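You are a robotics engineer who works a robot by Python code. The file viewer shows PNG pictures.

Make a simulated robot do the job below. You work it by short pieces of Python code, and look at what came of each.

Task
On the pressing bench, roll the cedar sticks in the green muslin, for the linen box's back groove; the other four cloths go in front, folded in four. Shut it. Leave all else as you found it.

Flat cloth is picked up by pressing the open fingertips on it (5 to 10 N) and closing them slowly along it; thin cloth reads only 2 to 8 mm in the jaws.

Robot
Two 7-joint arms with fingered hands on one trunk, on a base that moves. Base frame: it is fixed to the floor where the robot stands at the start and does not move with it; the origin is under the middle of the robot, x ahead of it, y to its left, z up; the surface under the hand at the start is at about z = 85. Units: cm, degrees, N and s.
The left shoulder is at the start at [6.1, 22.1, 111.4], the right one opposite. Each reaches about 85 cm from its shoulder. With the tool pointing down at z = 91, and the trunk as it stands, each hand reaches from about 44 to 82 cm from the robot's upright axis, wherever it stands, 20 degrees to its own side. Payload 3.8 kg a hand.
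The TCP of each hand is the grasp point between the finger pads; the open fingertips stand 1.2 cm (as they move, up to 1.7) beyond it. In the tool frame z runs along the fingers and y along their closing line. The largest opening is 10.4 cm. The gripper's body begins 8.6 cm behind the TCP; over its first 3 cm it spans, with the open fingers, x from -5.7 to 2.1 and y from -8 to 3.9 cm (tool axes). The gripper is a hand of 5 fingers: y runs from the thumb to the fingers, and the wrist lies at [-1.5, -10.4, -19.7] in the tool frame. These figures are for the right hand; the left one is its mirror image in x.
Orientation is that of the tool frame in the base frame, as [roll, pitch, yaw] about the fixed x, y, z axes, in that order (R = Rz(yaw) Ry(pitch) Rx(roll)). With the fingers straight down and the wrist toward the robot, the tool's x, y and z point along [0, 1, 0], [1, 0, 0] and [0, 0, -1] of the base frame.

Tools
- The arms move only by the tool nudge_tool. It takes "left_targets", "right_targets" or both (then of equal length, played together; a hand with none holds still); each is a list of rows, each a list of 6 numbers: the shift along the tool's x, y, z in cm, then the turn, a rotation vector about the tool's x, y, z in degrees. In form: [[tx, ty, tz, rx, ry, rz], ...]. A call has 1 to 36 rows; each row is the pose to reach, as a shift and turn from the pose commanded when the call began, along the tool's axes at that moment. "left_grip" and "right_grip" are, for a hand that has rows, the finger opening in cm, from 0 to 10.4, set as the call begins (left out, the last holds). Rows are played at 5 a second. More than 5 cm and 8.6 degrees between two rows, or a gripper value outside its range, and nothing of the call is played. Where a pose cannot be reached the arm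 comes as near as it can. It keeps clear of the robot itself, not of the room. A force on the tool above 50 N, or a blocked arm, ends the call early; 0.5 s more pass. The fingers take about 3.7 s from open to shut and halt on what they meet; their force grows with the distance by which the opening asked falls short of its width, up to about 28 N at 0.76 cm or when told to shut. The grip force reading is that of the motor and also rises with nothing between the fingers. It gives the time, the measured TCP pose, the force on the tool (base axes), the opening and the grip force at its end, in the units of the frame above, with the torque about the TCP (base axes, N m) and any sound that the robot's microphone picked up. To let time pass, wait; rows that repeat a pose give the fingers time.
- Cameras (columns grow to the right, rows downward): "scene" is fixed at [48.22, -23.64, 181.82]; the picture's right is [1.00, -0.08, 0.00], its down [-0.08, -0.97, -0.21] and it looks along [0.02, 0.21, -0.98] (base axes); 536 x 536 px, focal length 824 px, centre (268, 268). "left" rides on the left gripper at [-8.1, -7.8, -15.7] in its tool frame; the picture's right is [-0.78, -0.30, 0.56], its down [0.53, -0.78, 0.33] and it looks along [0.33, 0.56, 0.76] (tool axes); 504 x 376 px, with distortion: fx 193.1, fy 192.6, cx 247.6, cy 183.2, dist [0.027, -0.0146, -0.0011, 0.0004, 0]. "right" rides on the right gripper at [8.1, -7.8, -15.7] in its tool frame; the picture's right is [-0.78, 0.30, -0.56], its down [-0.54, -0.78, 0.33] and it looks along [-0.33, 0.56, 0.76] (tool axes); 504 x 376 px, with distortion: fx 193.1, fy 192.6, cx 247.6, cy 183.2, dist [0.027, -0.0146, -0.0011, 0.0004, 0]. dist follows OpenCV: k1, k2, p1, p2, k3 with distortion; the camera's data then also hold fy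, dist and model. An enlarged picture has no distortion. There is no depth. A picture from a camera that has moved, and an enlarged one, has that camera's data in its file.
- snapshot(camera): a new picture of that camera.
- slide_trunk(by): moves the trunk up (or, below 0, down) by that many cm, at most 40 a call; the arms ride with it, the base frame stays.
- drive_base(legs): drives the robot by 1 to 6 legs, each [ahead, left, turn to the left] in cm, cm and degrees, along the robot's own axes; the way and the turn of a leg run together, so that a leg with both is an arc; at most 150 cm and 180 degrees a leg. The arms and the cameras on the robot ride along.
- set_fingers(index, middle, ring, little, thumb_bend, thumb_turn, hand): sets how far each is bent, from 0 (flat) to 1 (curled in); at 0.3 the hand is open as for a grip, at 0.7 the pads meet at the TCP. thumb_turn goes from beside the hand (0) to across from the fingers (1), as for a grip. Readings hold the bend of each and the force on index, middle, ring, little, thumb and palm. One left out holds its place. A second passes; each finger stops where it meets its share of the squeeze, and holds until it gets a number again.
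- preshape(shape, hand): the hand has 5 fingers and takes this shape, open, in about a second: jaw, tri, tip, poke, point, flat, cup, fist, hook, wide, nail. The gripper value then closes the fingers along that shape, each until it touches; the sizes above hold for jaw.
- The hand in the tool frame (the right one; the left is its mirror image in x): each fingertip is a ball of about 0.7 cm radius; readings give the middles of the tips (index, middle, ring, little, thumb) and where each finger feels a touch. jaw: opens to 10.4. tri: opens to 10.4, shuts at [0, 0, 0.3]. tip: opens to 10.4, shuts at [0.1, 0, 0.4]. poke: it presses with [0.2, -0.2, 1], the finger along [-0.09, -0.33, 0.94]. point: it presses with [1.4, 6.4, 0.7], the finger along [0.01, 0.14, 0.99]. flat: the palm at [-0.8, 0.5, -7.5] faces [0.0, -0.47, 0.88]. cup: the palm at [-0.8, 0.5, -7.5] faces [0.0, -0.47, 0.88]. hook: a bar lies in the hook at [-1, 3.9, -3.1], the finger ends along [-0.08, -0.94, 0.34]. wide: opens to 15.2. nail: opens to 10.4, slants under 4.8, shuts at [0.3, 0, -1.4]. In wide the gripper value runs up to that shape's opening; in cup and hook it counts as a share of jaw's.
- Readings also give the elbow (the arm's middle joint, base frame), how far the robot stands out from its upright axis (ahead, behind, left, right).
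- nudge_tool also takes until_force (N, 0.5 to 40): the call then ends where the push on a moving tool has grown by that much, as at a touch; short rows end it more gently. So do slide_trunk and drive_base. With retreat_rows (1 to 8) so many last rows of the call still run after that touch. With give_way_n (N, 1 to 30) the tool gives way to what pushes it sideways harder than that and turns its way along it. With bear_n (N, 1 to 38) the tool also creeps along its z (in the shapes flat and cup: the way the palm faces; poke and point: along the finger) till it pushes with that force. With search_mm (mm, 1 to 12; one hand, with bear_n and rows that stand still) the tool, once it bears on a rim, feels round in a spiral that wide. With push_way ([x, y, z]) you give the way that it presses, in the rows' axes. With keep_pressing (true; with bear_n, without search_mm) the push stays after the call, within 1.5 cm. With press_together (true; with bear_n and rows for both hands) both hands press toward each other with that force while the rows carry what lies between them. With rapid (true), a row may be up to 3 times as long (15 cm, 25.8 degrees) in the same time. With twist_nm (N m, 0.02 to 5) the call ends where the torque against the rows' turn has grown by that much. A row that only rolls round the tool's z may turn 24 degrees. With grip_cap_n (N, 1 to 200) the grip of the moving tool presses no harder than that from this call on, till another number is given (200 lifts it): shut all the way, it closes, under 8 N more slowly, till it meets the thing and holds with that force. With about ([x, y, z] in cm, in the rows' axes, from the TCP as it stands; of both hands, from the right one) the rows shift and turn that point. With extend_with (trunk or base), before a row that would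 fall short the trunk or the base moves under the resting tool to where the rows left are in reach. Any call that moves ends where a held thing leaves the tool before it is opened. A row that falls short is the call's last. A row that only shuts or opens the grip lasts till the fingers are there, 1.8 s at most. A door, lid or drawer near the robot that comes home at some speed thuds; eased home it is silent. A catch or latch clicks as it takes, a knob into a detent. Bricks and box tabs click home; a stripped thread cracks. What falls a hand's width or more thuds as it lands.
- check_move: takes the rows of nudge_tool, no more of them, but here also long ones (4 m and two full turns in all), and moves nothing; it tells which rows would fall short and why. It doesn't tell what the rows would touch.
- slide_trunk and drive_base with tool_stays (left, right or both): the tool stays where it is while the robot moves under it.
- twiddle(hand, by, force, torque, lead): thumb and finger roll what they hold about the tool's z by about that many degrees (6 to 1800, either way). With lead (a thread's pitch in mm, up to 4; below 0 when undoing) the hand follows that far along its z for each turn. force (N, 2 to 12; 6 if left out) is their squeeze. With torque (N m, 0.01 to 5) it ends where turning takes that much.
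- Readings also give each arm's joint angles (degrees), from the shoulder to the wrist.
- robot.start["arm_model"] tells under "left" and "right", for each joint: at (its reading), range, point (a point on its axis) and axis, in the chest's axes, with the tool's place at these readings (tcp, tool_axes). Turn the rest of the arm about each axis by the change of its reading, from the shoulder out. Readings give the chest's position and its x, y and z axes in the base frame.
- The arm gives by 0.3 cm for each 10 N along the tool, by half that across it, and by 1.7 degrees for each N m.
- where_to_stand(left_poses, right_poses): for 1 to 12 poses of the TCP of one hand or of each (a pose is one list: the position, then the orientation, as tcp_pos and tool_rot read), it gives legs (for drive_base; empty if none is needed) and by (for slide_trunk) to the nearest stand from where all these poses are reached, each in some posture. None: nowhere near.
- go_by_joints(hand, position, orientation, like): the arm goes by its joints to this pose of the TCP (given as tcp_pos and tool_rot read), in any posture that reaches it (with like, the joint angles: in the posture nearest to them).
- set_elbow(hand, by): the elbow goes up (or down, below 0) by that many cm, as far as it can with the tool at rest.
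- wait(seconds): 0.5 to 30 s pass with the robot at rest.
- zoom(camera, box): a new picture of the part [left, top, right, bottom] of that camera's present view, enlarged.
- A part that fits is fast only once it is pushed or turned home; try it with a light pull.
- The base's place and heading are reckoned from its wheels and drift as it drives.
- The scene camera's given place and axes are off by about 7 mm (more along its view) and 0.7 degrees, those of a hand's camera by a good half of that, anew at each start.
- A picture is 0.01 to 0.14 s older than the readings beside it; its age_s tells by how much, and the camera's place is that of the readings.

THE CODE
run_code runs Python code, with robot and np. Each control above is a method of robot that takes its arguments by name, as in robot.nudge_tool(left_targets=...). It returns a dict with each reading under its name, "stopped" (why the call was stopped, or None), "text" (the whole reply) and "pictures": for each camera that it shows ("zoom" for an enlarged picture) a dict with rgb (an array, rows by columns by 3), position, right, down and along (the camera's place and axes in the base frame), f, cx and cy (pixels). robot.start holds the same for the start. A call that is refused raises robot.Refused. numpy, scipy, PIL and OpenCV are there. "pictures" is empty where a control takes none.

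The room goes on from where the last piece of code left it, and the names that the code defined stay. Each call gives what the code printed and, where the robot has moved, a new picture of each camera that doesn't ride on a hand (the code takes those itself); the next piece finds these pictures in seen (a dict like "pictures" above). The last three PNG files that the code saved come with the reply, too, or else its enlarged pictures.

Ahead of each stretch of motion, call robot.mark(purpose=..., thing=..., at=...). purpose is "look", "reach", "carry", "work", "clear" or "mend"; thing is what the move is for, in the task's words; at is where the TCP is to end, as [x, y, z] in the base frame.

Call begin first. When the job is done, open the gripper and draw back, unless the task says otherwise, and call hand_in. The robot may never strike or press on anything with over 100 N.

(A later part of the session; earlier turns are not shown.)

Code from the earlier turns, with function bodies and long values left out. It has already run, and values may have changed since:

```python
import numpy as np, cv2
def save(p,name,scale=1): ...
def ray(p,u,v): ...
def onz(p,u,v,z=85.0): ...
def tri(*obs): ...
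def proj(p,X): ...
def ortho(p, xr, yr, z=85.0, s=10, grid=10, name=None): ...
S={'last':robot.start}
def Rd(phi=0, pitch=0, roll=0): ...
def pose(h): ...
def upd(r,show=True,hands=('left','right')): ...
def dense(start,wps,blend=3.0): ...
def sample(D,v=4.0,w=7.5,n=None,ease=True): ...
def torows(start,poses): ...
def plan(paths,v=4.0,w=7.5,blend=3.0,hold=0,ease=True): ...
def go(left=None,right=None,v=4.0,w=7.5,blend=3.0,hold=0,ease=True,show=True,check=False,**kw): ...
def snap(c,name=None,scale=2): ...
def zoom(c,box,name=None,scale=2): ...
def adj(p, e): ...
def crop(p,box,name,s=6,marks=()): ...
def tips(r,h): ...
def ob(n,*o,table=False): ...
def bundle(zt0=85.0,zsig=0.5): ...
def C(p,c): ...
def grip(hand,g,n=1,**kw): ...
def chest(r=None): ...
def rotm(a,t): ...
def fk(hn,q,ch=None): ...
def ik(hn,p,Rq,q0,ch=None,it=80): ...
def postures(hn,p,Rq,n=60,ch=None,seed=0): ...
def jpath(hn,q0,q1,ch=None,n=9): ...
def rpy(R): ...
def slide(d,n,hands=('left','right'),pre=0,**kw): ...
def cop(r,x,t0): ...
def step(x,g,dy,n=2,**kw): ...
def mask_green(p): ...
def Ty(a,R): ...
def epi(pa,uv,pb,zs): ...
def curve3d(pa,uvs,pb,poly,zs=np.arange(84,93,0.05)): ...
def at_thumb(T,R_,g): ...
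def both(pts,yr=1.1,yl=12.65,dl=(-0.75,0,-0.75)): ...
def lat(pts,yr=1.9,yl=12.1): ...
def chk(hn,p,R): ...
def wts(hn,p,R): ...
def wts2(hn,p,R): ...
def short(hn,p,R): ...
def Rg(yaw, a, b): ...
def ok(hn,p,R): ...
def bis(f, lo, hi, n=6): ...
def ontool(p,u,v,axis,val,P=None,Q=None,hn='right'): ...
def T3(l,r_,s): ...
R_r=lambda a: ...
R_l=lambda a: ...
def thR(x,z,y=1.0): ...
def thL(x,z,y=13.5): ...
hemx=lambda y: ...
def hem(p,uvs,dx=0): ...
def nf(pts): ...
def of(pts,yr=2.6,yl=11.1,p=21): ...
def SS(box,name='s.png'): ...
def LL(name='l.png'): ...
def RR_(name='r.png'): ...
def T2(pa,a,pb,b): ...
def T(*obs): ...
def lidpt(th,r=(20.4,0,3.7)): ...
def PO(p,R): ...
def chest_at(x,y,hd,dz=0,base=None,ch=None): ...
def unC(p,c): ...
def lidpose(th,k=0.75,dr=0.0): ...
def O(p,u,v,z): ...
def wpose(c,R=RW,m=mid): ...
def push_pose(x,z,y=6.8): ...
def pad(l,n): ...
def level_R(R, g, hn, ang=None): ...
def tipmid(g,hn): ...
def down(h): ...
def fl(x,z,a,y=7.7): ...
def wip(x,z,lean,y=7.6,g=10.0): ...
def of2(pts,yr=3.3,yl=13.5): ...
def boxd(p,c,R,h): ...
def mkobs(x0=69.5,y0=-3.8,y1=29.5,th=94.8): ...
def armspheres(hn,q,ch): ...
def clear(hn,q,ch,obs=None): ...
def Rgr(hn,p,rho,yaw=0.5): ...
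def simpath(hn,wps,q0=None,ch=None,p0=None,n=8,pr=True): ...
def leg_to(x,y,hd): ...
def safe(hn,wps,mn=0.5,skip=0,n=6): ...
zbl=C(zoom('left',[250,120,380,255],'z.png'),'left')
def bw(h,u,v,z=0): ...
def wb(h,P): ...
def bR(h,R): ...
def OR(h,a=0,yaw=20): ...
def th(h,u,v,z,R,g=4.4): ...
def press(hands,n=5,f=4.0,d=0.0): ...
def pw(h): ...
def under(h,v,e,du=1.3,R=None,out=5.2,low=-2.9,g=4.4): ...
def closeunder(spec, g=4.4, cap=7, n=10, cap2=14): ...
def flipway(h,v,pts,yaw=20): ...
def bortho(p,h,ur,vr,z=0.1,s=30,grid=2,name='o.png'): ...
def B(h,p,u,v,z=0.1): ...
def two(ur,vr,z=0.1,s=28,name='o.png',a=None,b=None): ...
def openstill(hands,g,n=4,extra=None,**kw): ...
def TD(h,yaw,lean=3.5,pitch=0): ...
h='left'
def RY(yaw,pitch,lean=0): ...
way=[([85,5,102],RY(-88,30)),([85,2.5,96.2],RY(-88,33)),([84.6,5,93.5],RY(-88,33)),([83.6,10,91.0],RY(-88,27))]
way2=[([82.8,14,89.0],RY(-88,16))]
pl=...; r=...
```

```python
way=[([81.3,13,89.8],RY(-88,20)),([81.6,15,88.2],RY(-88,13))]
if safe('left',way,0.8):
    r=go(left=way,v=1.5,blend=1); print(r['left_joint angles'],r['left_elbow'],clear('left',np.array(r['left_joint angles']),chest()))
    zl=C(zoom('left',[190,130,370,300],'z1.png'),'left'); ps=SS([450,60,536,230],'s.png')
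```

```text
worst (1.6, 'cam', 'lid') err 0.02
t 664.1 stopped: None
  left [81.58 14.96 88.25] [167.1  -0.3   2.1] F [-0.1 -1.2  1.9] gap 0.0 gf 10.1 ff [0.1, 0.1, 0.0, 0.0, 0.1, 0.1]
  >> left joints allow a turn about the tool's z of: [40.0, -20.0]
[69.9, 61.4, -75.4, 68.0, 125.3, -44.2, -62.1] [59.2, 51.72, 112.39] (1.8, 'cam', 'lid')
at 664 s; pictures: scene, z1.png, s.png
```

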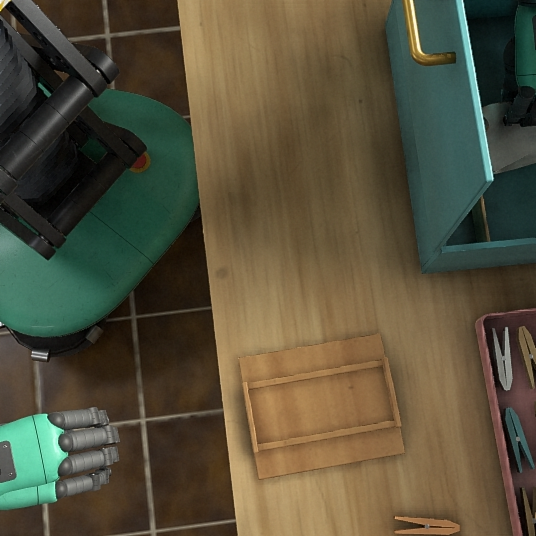

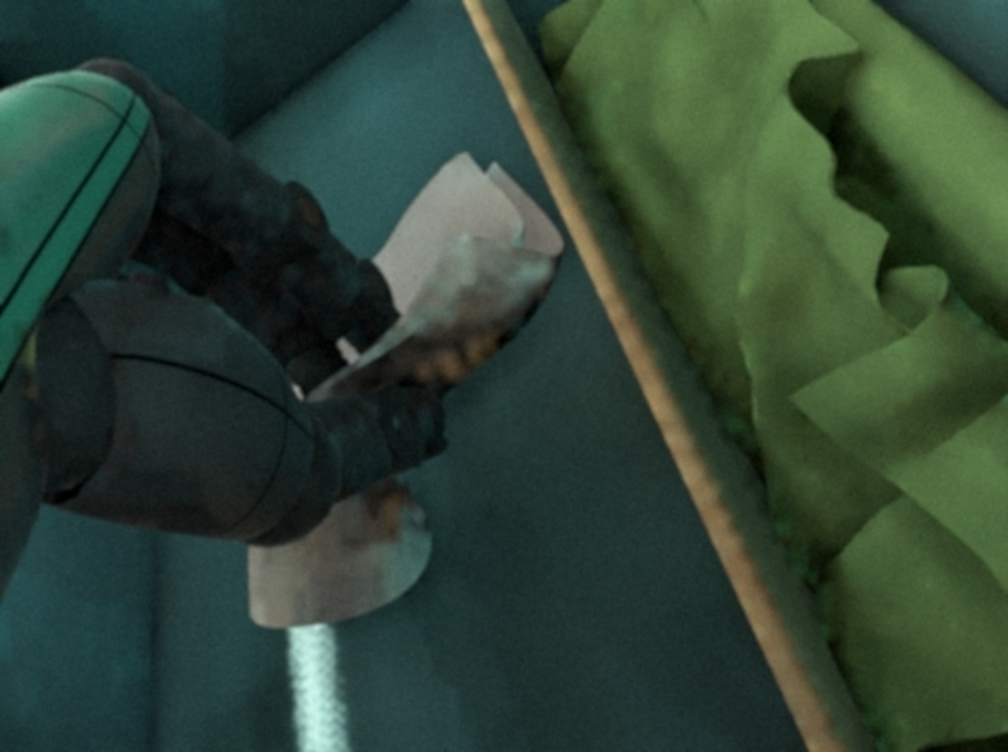

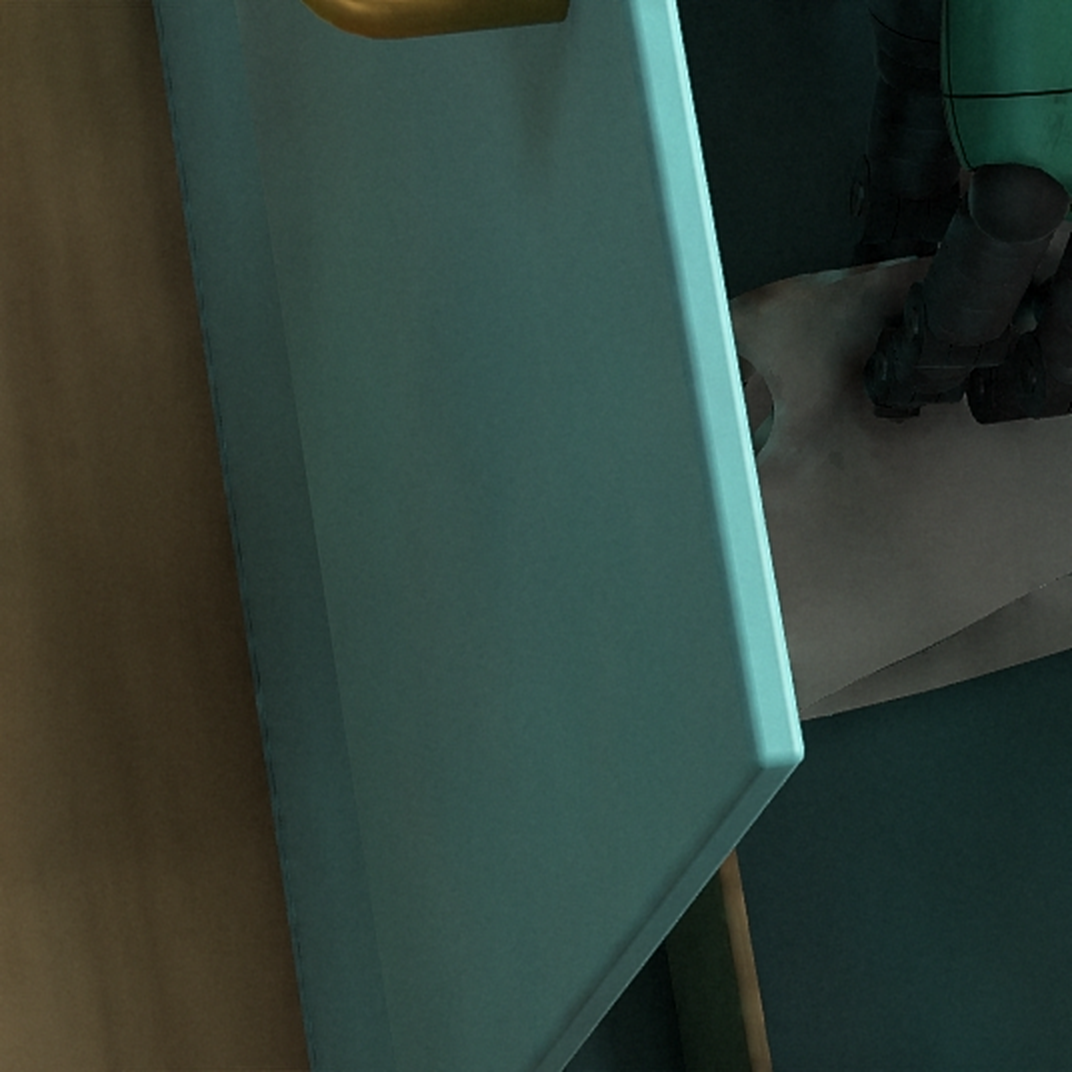

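```python
robot.mark(purpose='clear',thing='white cloth',at=[83,19,95])
r=slide([0.1,0.6,1.0],4,(h,),left_grip=3.0)
way=[([82.5,17.5,93],RY(-88,8)),([83.5,19,98],RY(-88,3))]
if safe('left',way,0.8):
    r=go(left=way,v=2.0,blend=1)
    pl=LL(); zl=C(zoom('left',[190,90,390,280],'z1.png'),'left'); ps=SS([450,60,536,230],'s.png')
```

```text
t 665.3 stopped: None
  left [81.78 15.66 89.18] [167.2  -0.4   2.1] F [-0.6 -0.6 -0.1] gap 2.97 gf 0.0 ff [0.1, 0.0, 0.0, 0.0, 0.0, 0.0]
  >> left joints allow a turn about the tool's z of: [40.0, -20.0]
   torque left [0.06, -0.06, 0.06] None
worst (2.3, 'cam', 'lid') err 0.02
t 667.2 stopped: None
  left [83.47 18.93 97.97] [176.7   0.2   2. ] F [-0.1 -0.6  0.1] gap 2.97 gf 0.1 ff [0.1, 0.0, 0.0, 0.0, 0.0, 0.0]
  >> left joints allow a turn about the tool's z of: [40.0, -180.0]
at 667 s; pictures: scene, l.png, z1.png, s.png
```

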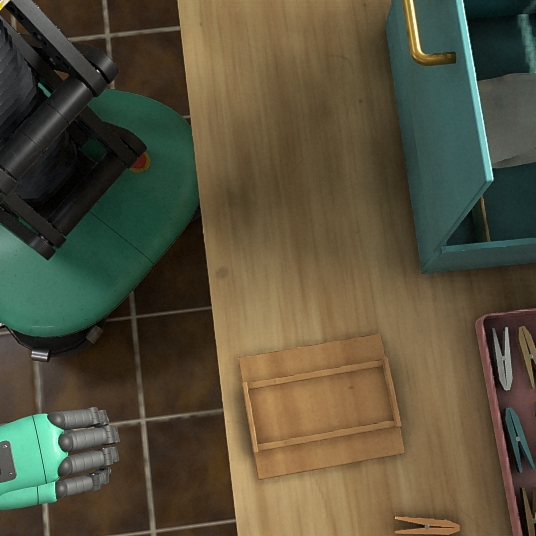

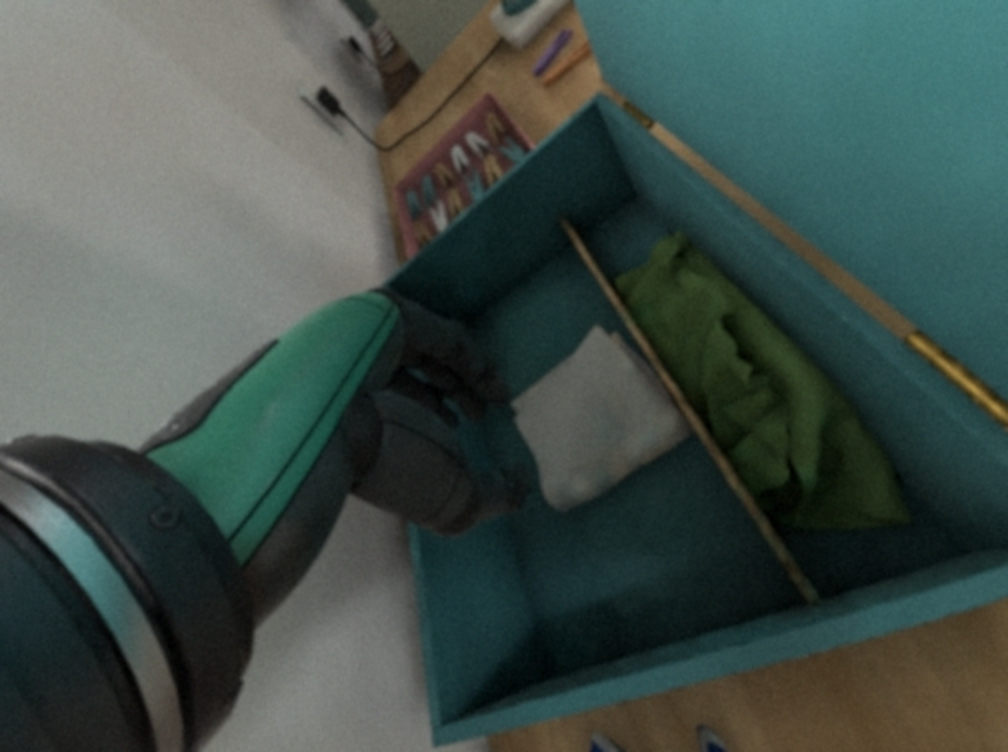

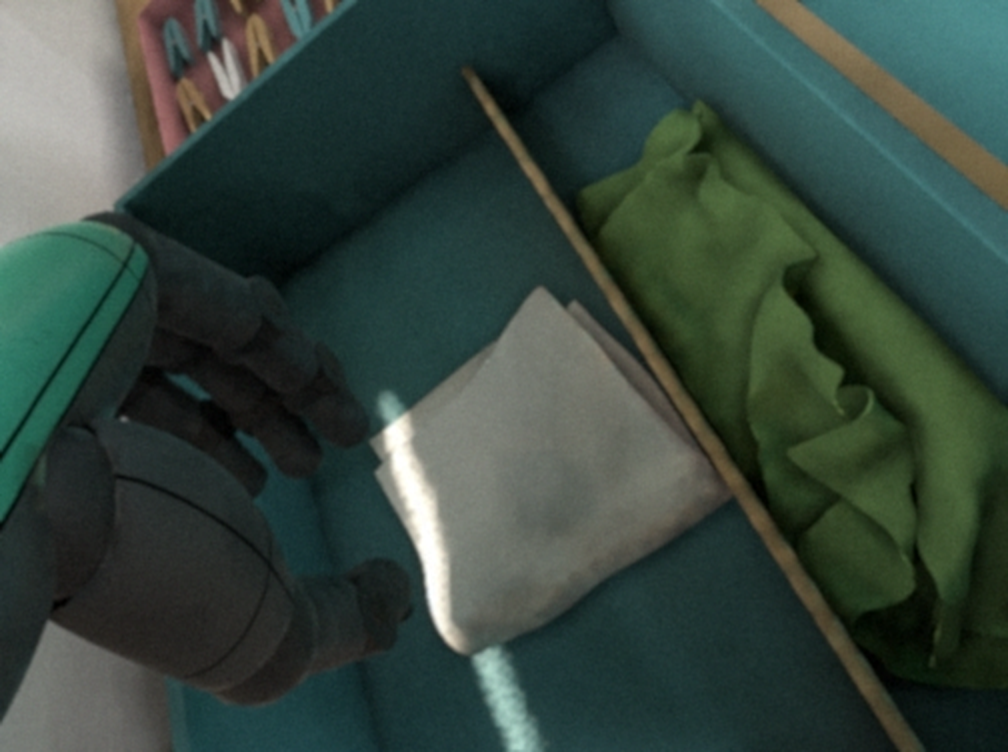

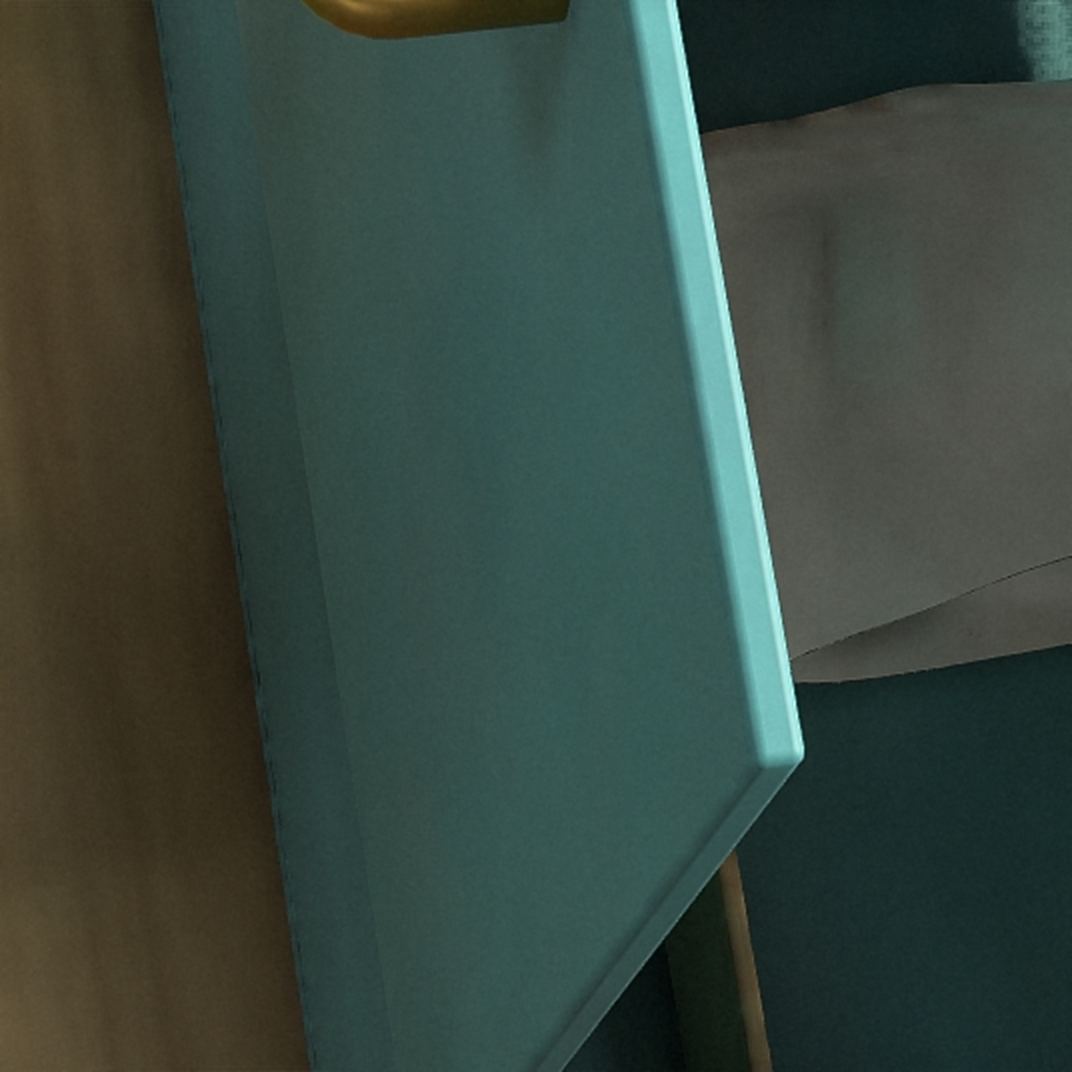

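```python
im=ortho(zl,(72,94),(-4,24),z=86.0,s=32,grid=2,name='o.png')
zz=C(zoom('left',[245,155,355,260],'z1.png'),'left')
Rs=RY(-88,1.5,3.5)
way=[([82.3,11.3,90],Rs),([82.3,11.3,87],Rs),([83.5,4.3,87],Rs)]
simpath('left',way)
```

```text
[82.3 11.3 90. ] [ 80.  48. -80.  52. 114. -58. -51.] 0.0 [ 60.  44. 114.] (4.1, 'cam', 'lid')
[82.3 11.3 87. ] [ 78.  46. -80.  49. 115. -56. -54.] 0.0 [ 60.  43. 113.] (3.8, 'cam', 'lid')
[83.5  4.3 87. ] [ 81.  25. -78.  20. 116. -60. -62.] 0.64 [ 58.  33. 113.] (-2.8, 'fore', 'lid')
at 667 s; pictures: o.png, z1.png
```

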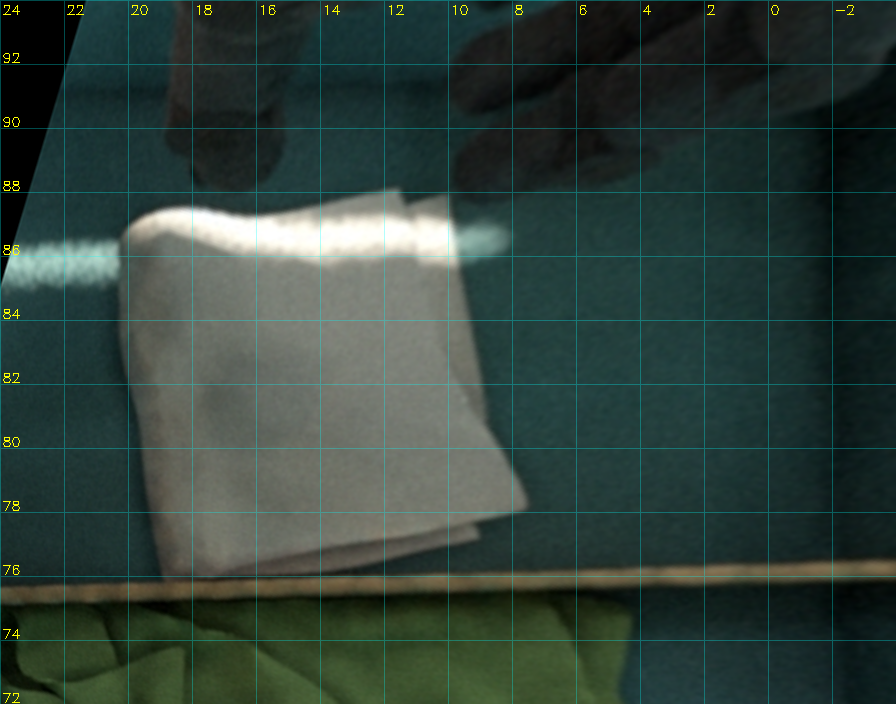

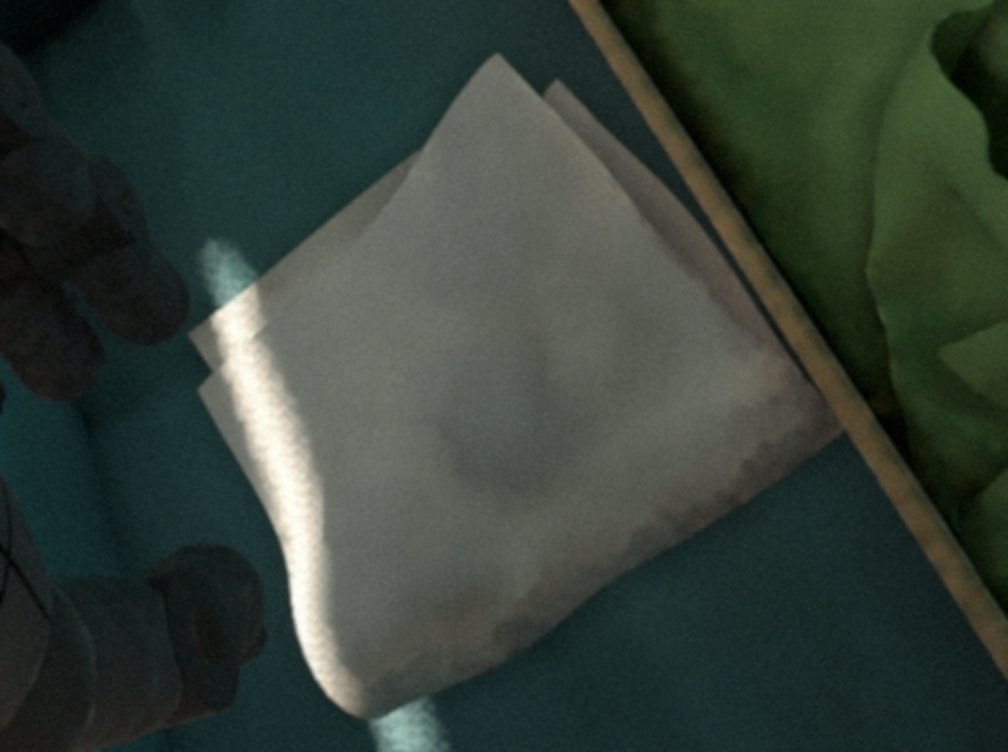

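```python
Rs=RY(-88,10,3.5); Rs2=RY(-88,22,3.5)
way=[([82.0,15.8,90],Rs),([82.0,15.0,87.3],Rs)]; way2=[([83.2,5.2,87.2],Rs2)]
if safe('left',way+way2,1.0):
    robot.mark(purpose='work',thing='white cloth',at=[83.2,5.2,87])
    r=go(left=way,v=2.2,blend=1,left_grip=0.9)
    r=press((h,),4,3.5); print(tips(r,h))
    z=pose(h)[0][2]
    r=go(left=[([83.2,5.3,z+0.1],Rs2)],v=1.0,bear_n=3.5,push_way=down(h)); print(tips(r,h),r['left_joint angles'],r['left_elbow'],clear('left',np.array(r['left_joint angles']),chest()))
    pl=LL(); ps=SS([450,90,536,280],'s.png')
```

```text
worst (1.8, 'adapt', 'lw') err 0.0
t 669.1 stopped: None
  left [82.   15.05 87.3 ] [170.3   3.5   1.3] F [ 0.1 -0.6  0.9] gap 0.95 gf 0.0 ff [0.1, 0.1, 0.1, 0.0, 0.0, 0.1]
  >> left joints allow a turn about the tool's z of: [30.0, -30.0]
t 670.1 stopped: None
  left [82.   15.05 87.22] [170.3   3.5   1.3] F [-0.2 -0.4  3. ] gap 0.76 gf 0.2 ff [0.0, 0.1, 0.1, 0.0, 0.0, 0.0]
  >> left joints allow a turn about the tool's z of: [30.0, -30.0]
[[81.45 13.77 87.06]
 [83.09 13.91 86.98]
 [84.82 13.76 87.18]
 [86.28 13.8  88.43]
 [81.83 16.2  86.74]]
t 673.1 stopped: None
  left [83.16  5.31 87.47] [158.1   3.    0.4] F [-0.5 -0.3  1. ] gap 0.95 gf 0.0 ff [0.0, 0.0, 0.1, 0.0, 0.0, 0.0]
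  >> left joints allow a turn about the tool's z of: [10.0, -30.0]
[[82.6   4.02 87.57]
 [84.25  4.14 87.49]
 [85.98  4.03 87.74]
 [87.42  4.34 88.97]
 [83.05  6.27 86.82]] [69.7, 38.6, -66.7, 38.1, 132.0, -51.0, -76.2] [59.0, 40.81, 109.31] (3.1, 'fore', 'lid')
at 673 s; pictures: scene, l.png, s.png
```

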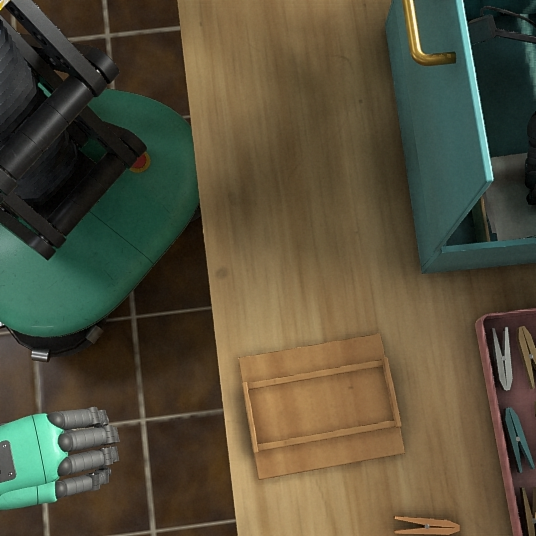

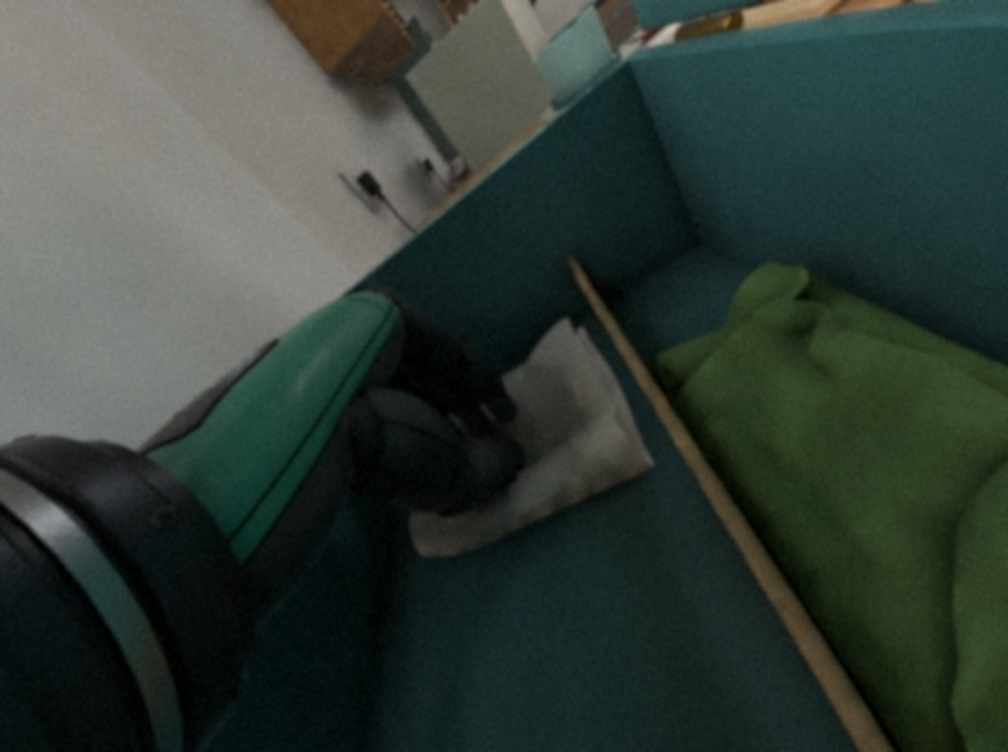

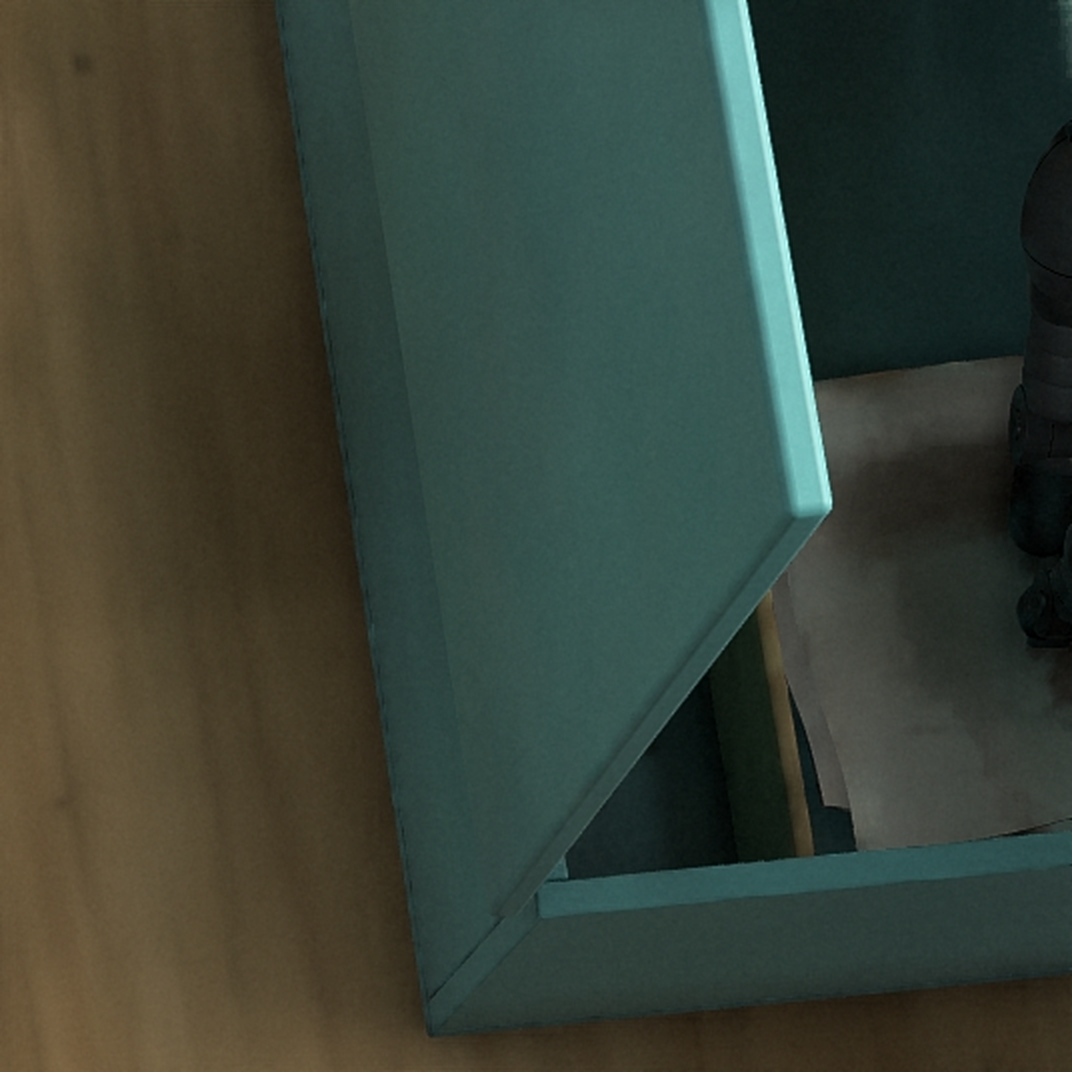

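```python
way=[([83.2,8,92],RY(-88,20,2)),([83.5,18,100],RY(-85,12))]
way2=[([83,34,103],RY(-60,5)),([82,47,98],RY(-15,0)),([82,48.5,92],RY(-5,0))]
if safe('left',way+way2,1.5):
    robot.mark(purpose='clear',thing='white cloth',at=[83.5,18,100])
    r=go(left=way,v=2.5,blend=2); pl_w=LL('l0.png')
    robot.mark(purpose='reach',thing='striped cloth',at=[82,48.5,86])
    upd(robot.preshape(shape='tip',hand='left'),False)
    r=go(left=way2,blend=4,left_grip=2.6); print(r['left_joint angles'],r['left_elbow'],tips(r,h))
    pl=LL(); zl=C(zoom('left',[200,130,400,300],'z1.png'),'left')
```

```text
worst (3.6, 'flange', 'far') err 0.03
t 675.5 stopped: None
  left [83.51 18.09 99.9 ] [168.    0.3   5.3] F [ 0.  -0.7  0.1] gap 1.01 gf 0.0 ff [0.0, 0.0, 0.1, 0.0, 0.0, 0.0]
  >> left joints allow a turn about the tool's z of: [50.0, -190.0]
t 679.7 stopped: None
  left [82.06 48.49 92.  ] [179.9   0.3  85. ] F [ 0.3 -0.5  0.1] gap 2.55 gf 0.0 ff [0.0, 0.1, 0.1, 0.0, 0.1, 0.0]
  >> left joints allow a turn about the tool's z of: [180.0, -150.0]
[72.4, 109.2, -84.7, 107.7, 61.9, -44.6, 53.1] [46.41, 69.4, 121.88] [[83.98 48.37 91.61]
 [81.76 49.42 96.63]
 [81.59 51.04 97.5 ]
 [81.5  52.32 98.07]
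 [79.95 48.68 91.58]]
at 680 s; pictures: scene, l0.png, l.png, z1.png
```

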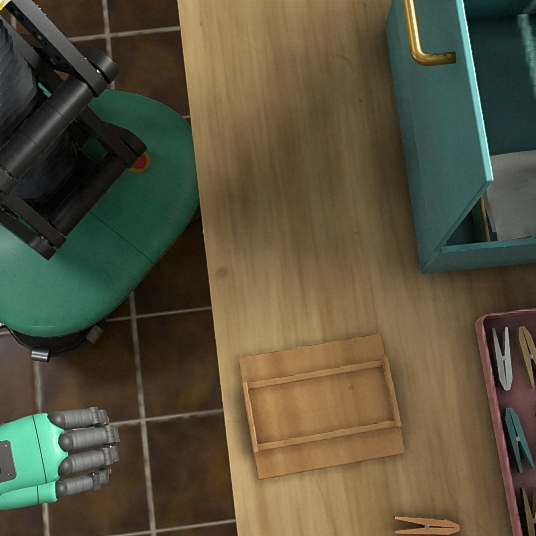

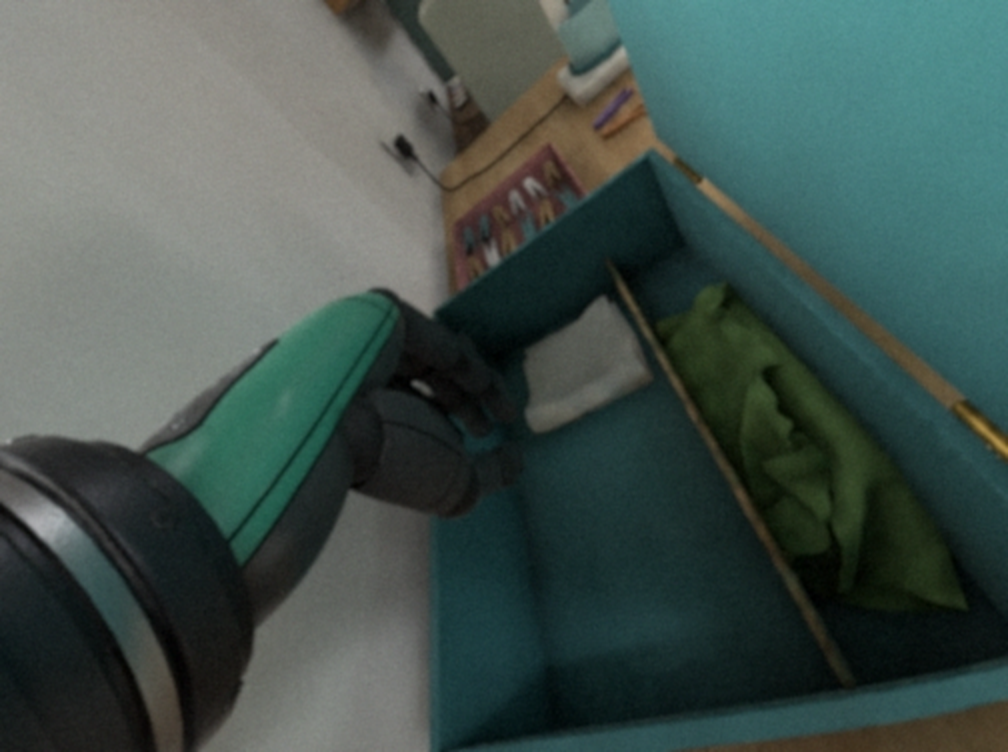

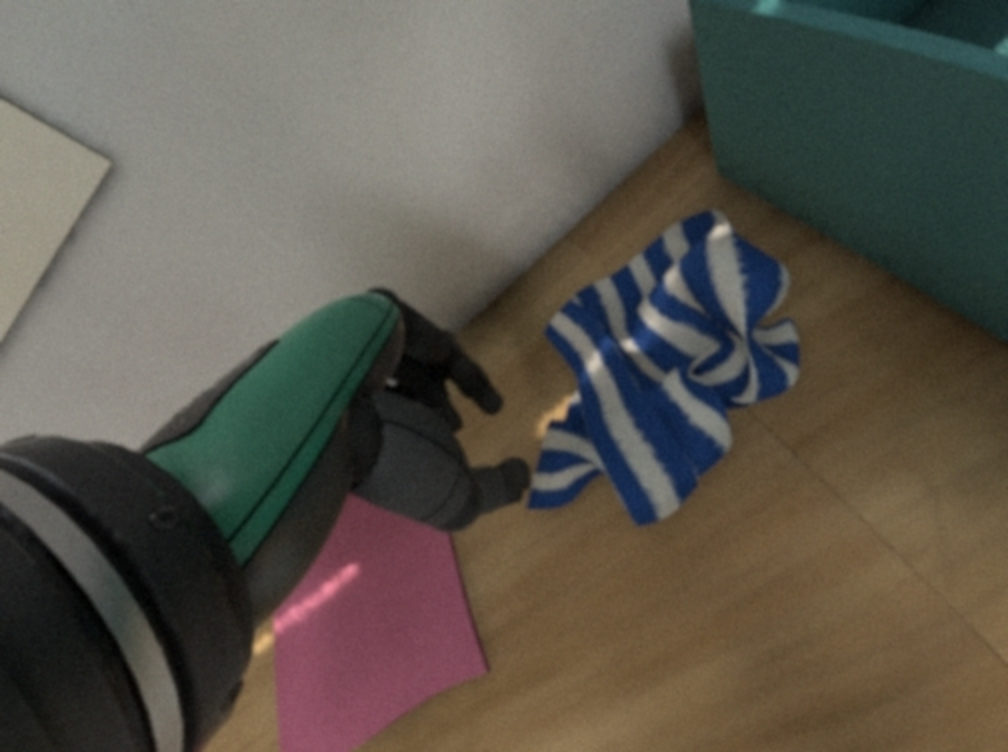

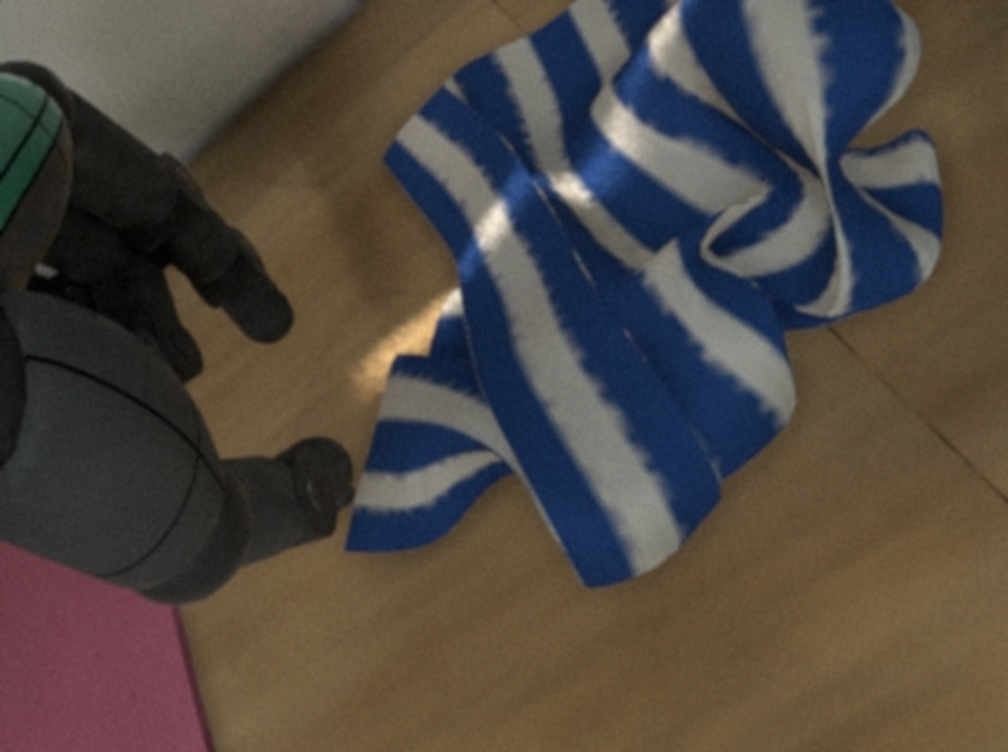

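```python
im=ortho(zl,(74,92),(38,56),z=85.0,s=50,grid=1,name='o.png')
print('tip',O(zl,346,550,85.0),'old',O(zbl,221,648,85.0),'kink',O(zl,398,356,85.0),O(zbl,277,478,85.0))
for z in (85,86,87): print(z,O(zl,398,356,z)-O(zl,346,550,85.0),O(zbl,277,478,z)-O(zbl,221,648,85.0))
```

```text
tip [80.51 51.95 85.  ] old [80.92 52.15 85.  ] kink [84.57 47.86 85.  ] [85.06 48.2  85.  ]
85 [ 4.06 -4.09  0.  ] [ 4.14 -3.95  0.  ]
86 [ 3.58 -4.38  1.  ] [ 3.65 -4.28  1.  ]
87 [ 3.1  -4.67  2.  ] [ 3.17 -4.61  2.  ]
at 680 s; pictures: o.png
```

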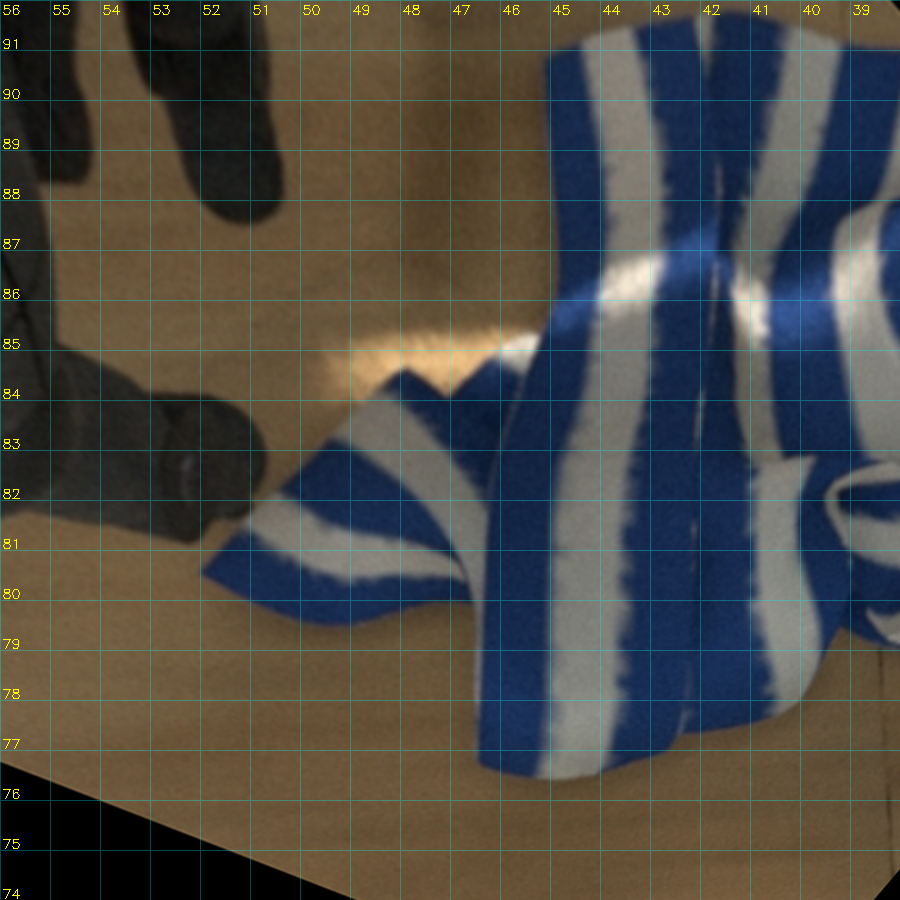

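```python
g=2.0
Rq=level_R(RY(-30,0),g,'left',-36); mid=np.array([81.7,48.65,0])
def tipTCP(mid,z,R,g,hn): return np.array([mid[0],mid[1],z])-R.apply(tipmid(g,hn))
r=go(left=[(tipTCP(mid,88,Rq,g,h),Rq),(tipTCP(mid,86.2,Rq,g,h),Rq)],v=2,blend=1,left_grip=g)
r=press((h,),5,6.5); print(tips(r,h)[[0,4]],r['left_wrist_torque'])
zl=C(zoom('left',[200,150,340,280],'z0.png'),'left')
r=upd(robot.nudge_tool(left_targets=[[0]*6]*7,left_grip=0,grip_cap_n=7,bear_n=6.5,push_way=down(h)),True,(h,))
r=slide([0,0,3.5],5,(h,),left_grip=0,grip_cap_n=11)
zl=C(zoom('left',[200,130,400,300],'z1.png'),'left')
```

```text
t 681.3 stopped: None
  left [81.78 48.99 86.52] [178.5   0.   63.7] F [ 0.2 -0.5  0.5] gap 1.82 gf 0.0 ff [0.0, 0.0, 0.0, 0.0, 0.0, 0.0]
  >> left joints allow a turn about the tool's z of: [0.0, 0.0]
t 682.7 stopped: None
  left [81.83 48.9  85.93] [178.5   0.   63.8] F [-0.9  0.3  5.7] gap 1.88 gf 0.1 ff [0.0, 0.0, 0.1, 0.0, 0.5, 0.0]
  >> left joints allow a turn about the tool's z of: [0.0, 0.0]
[[83.35 48.13 85.6 ]
 [80.22 49.61 85.5 ]] [0.1, 0.09, 0.03]
t 685.7 stopped: None
  left [81.81 48.87 85.93] [178.3   0.1  63.8] F [-2.  -0.4  7.9] gap 0.0 gf 7.3 ff [0.0, 0.0, 0.1, 0.0, 2.0, 0.0]
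  >> left joints allow a turn about the tool's z of: [0.0, 0.0]
t 687.2 stopped: None
  left [81.83 49.03 89.03] [178.5   0.   63.8] F [ 0.  -0.7  0.2] gap 0.0 gf 3.1 ff [0.1, 0.0, 0.0, 0.0, 0.0, 0.0]
  >> left joints allow a turn about the tool's z of: [0.0, 0.0]
   torque left [0.09, 0.02, 0.04] None
at 688 s; pictures: scene, z0.png, z1.png
```

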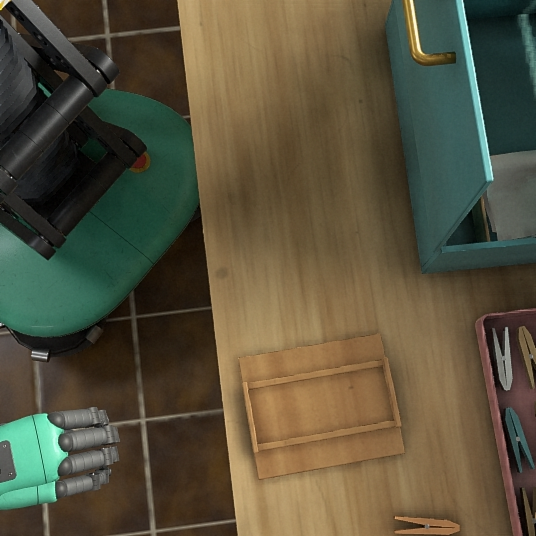

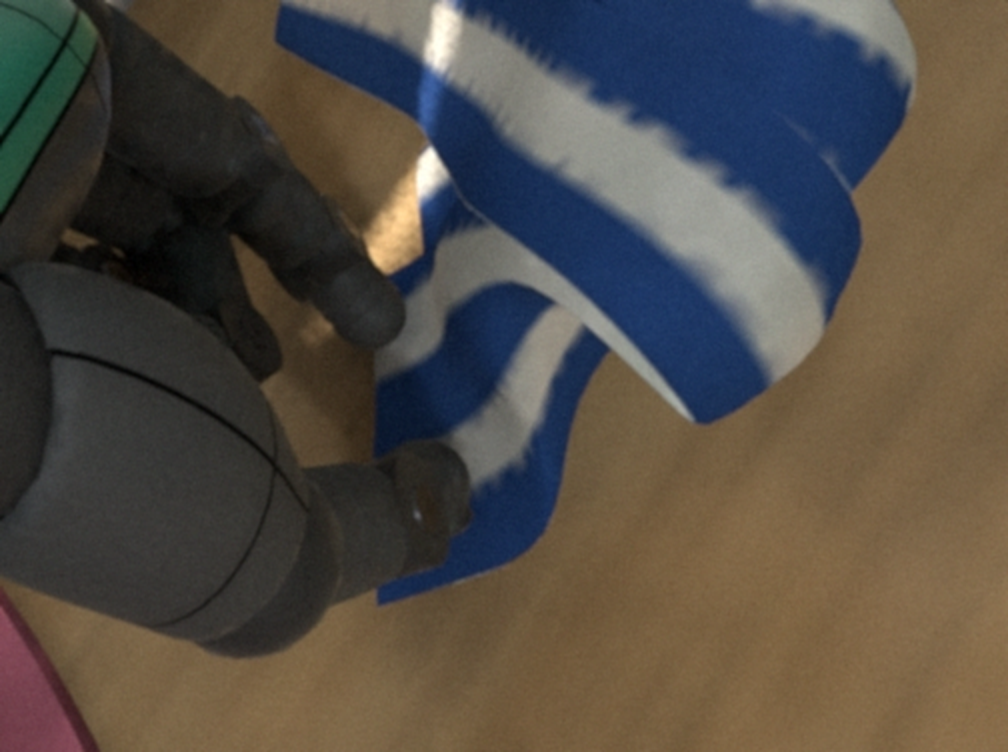

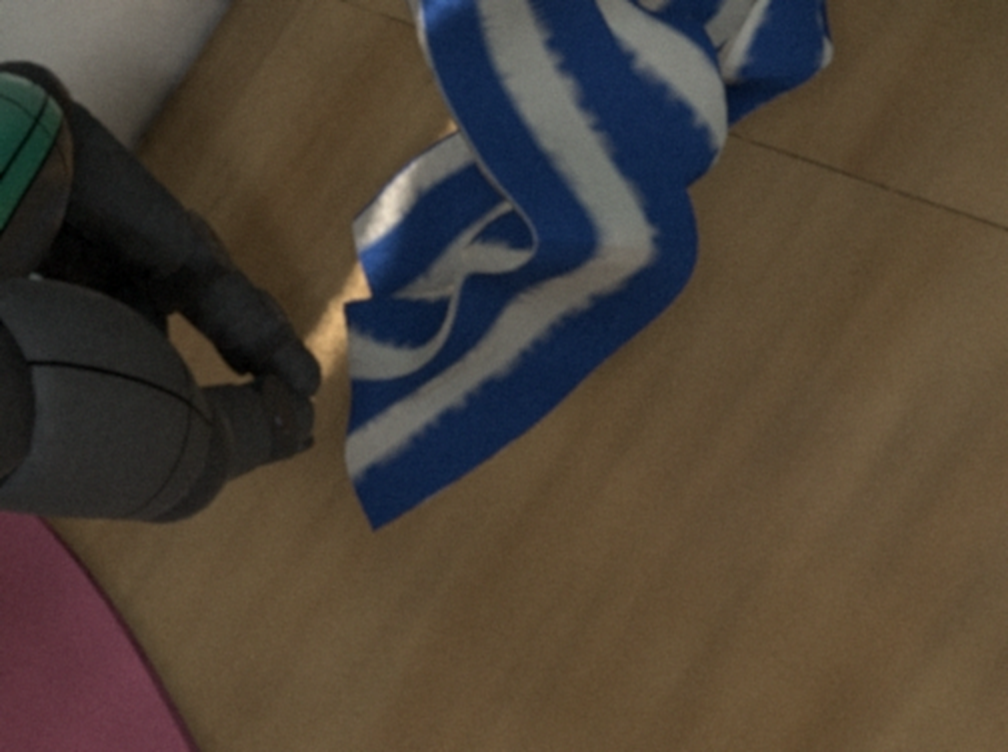

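```python
print(S['last']['left_joint angles'],S['last']['left_elbow'])
pl=LL(); zl=C(zoom('left',[220,60,460,280],'z1.png'),'left')
im=ortho(zl,(72,94),(32,56),z=85.0,s=40,grid=1,name='o.png')
```

```text
[67.9, 109.7, -87.8, 101.7, 84.0, -26.9, 15.6] [46.32, 69.4, 122.32]
at 688 s; pictures: l.png, z1.png, o.png
```

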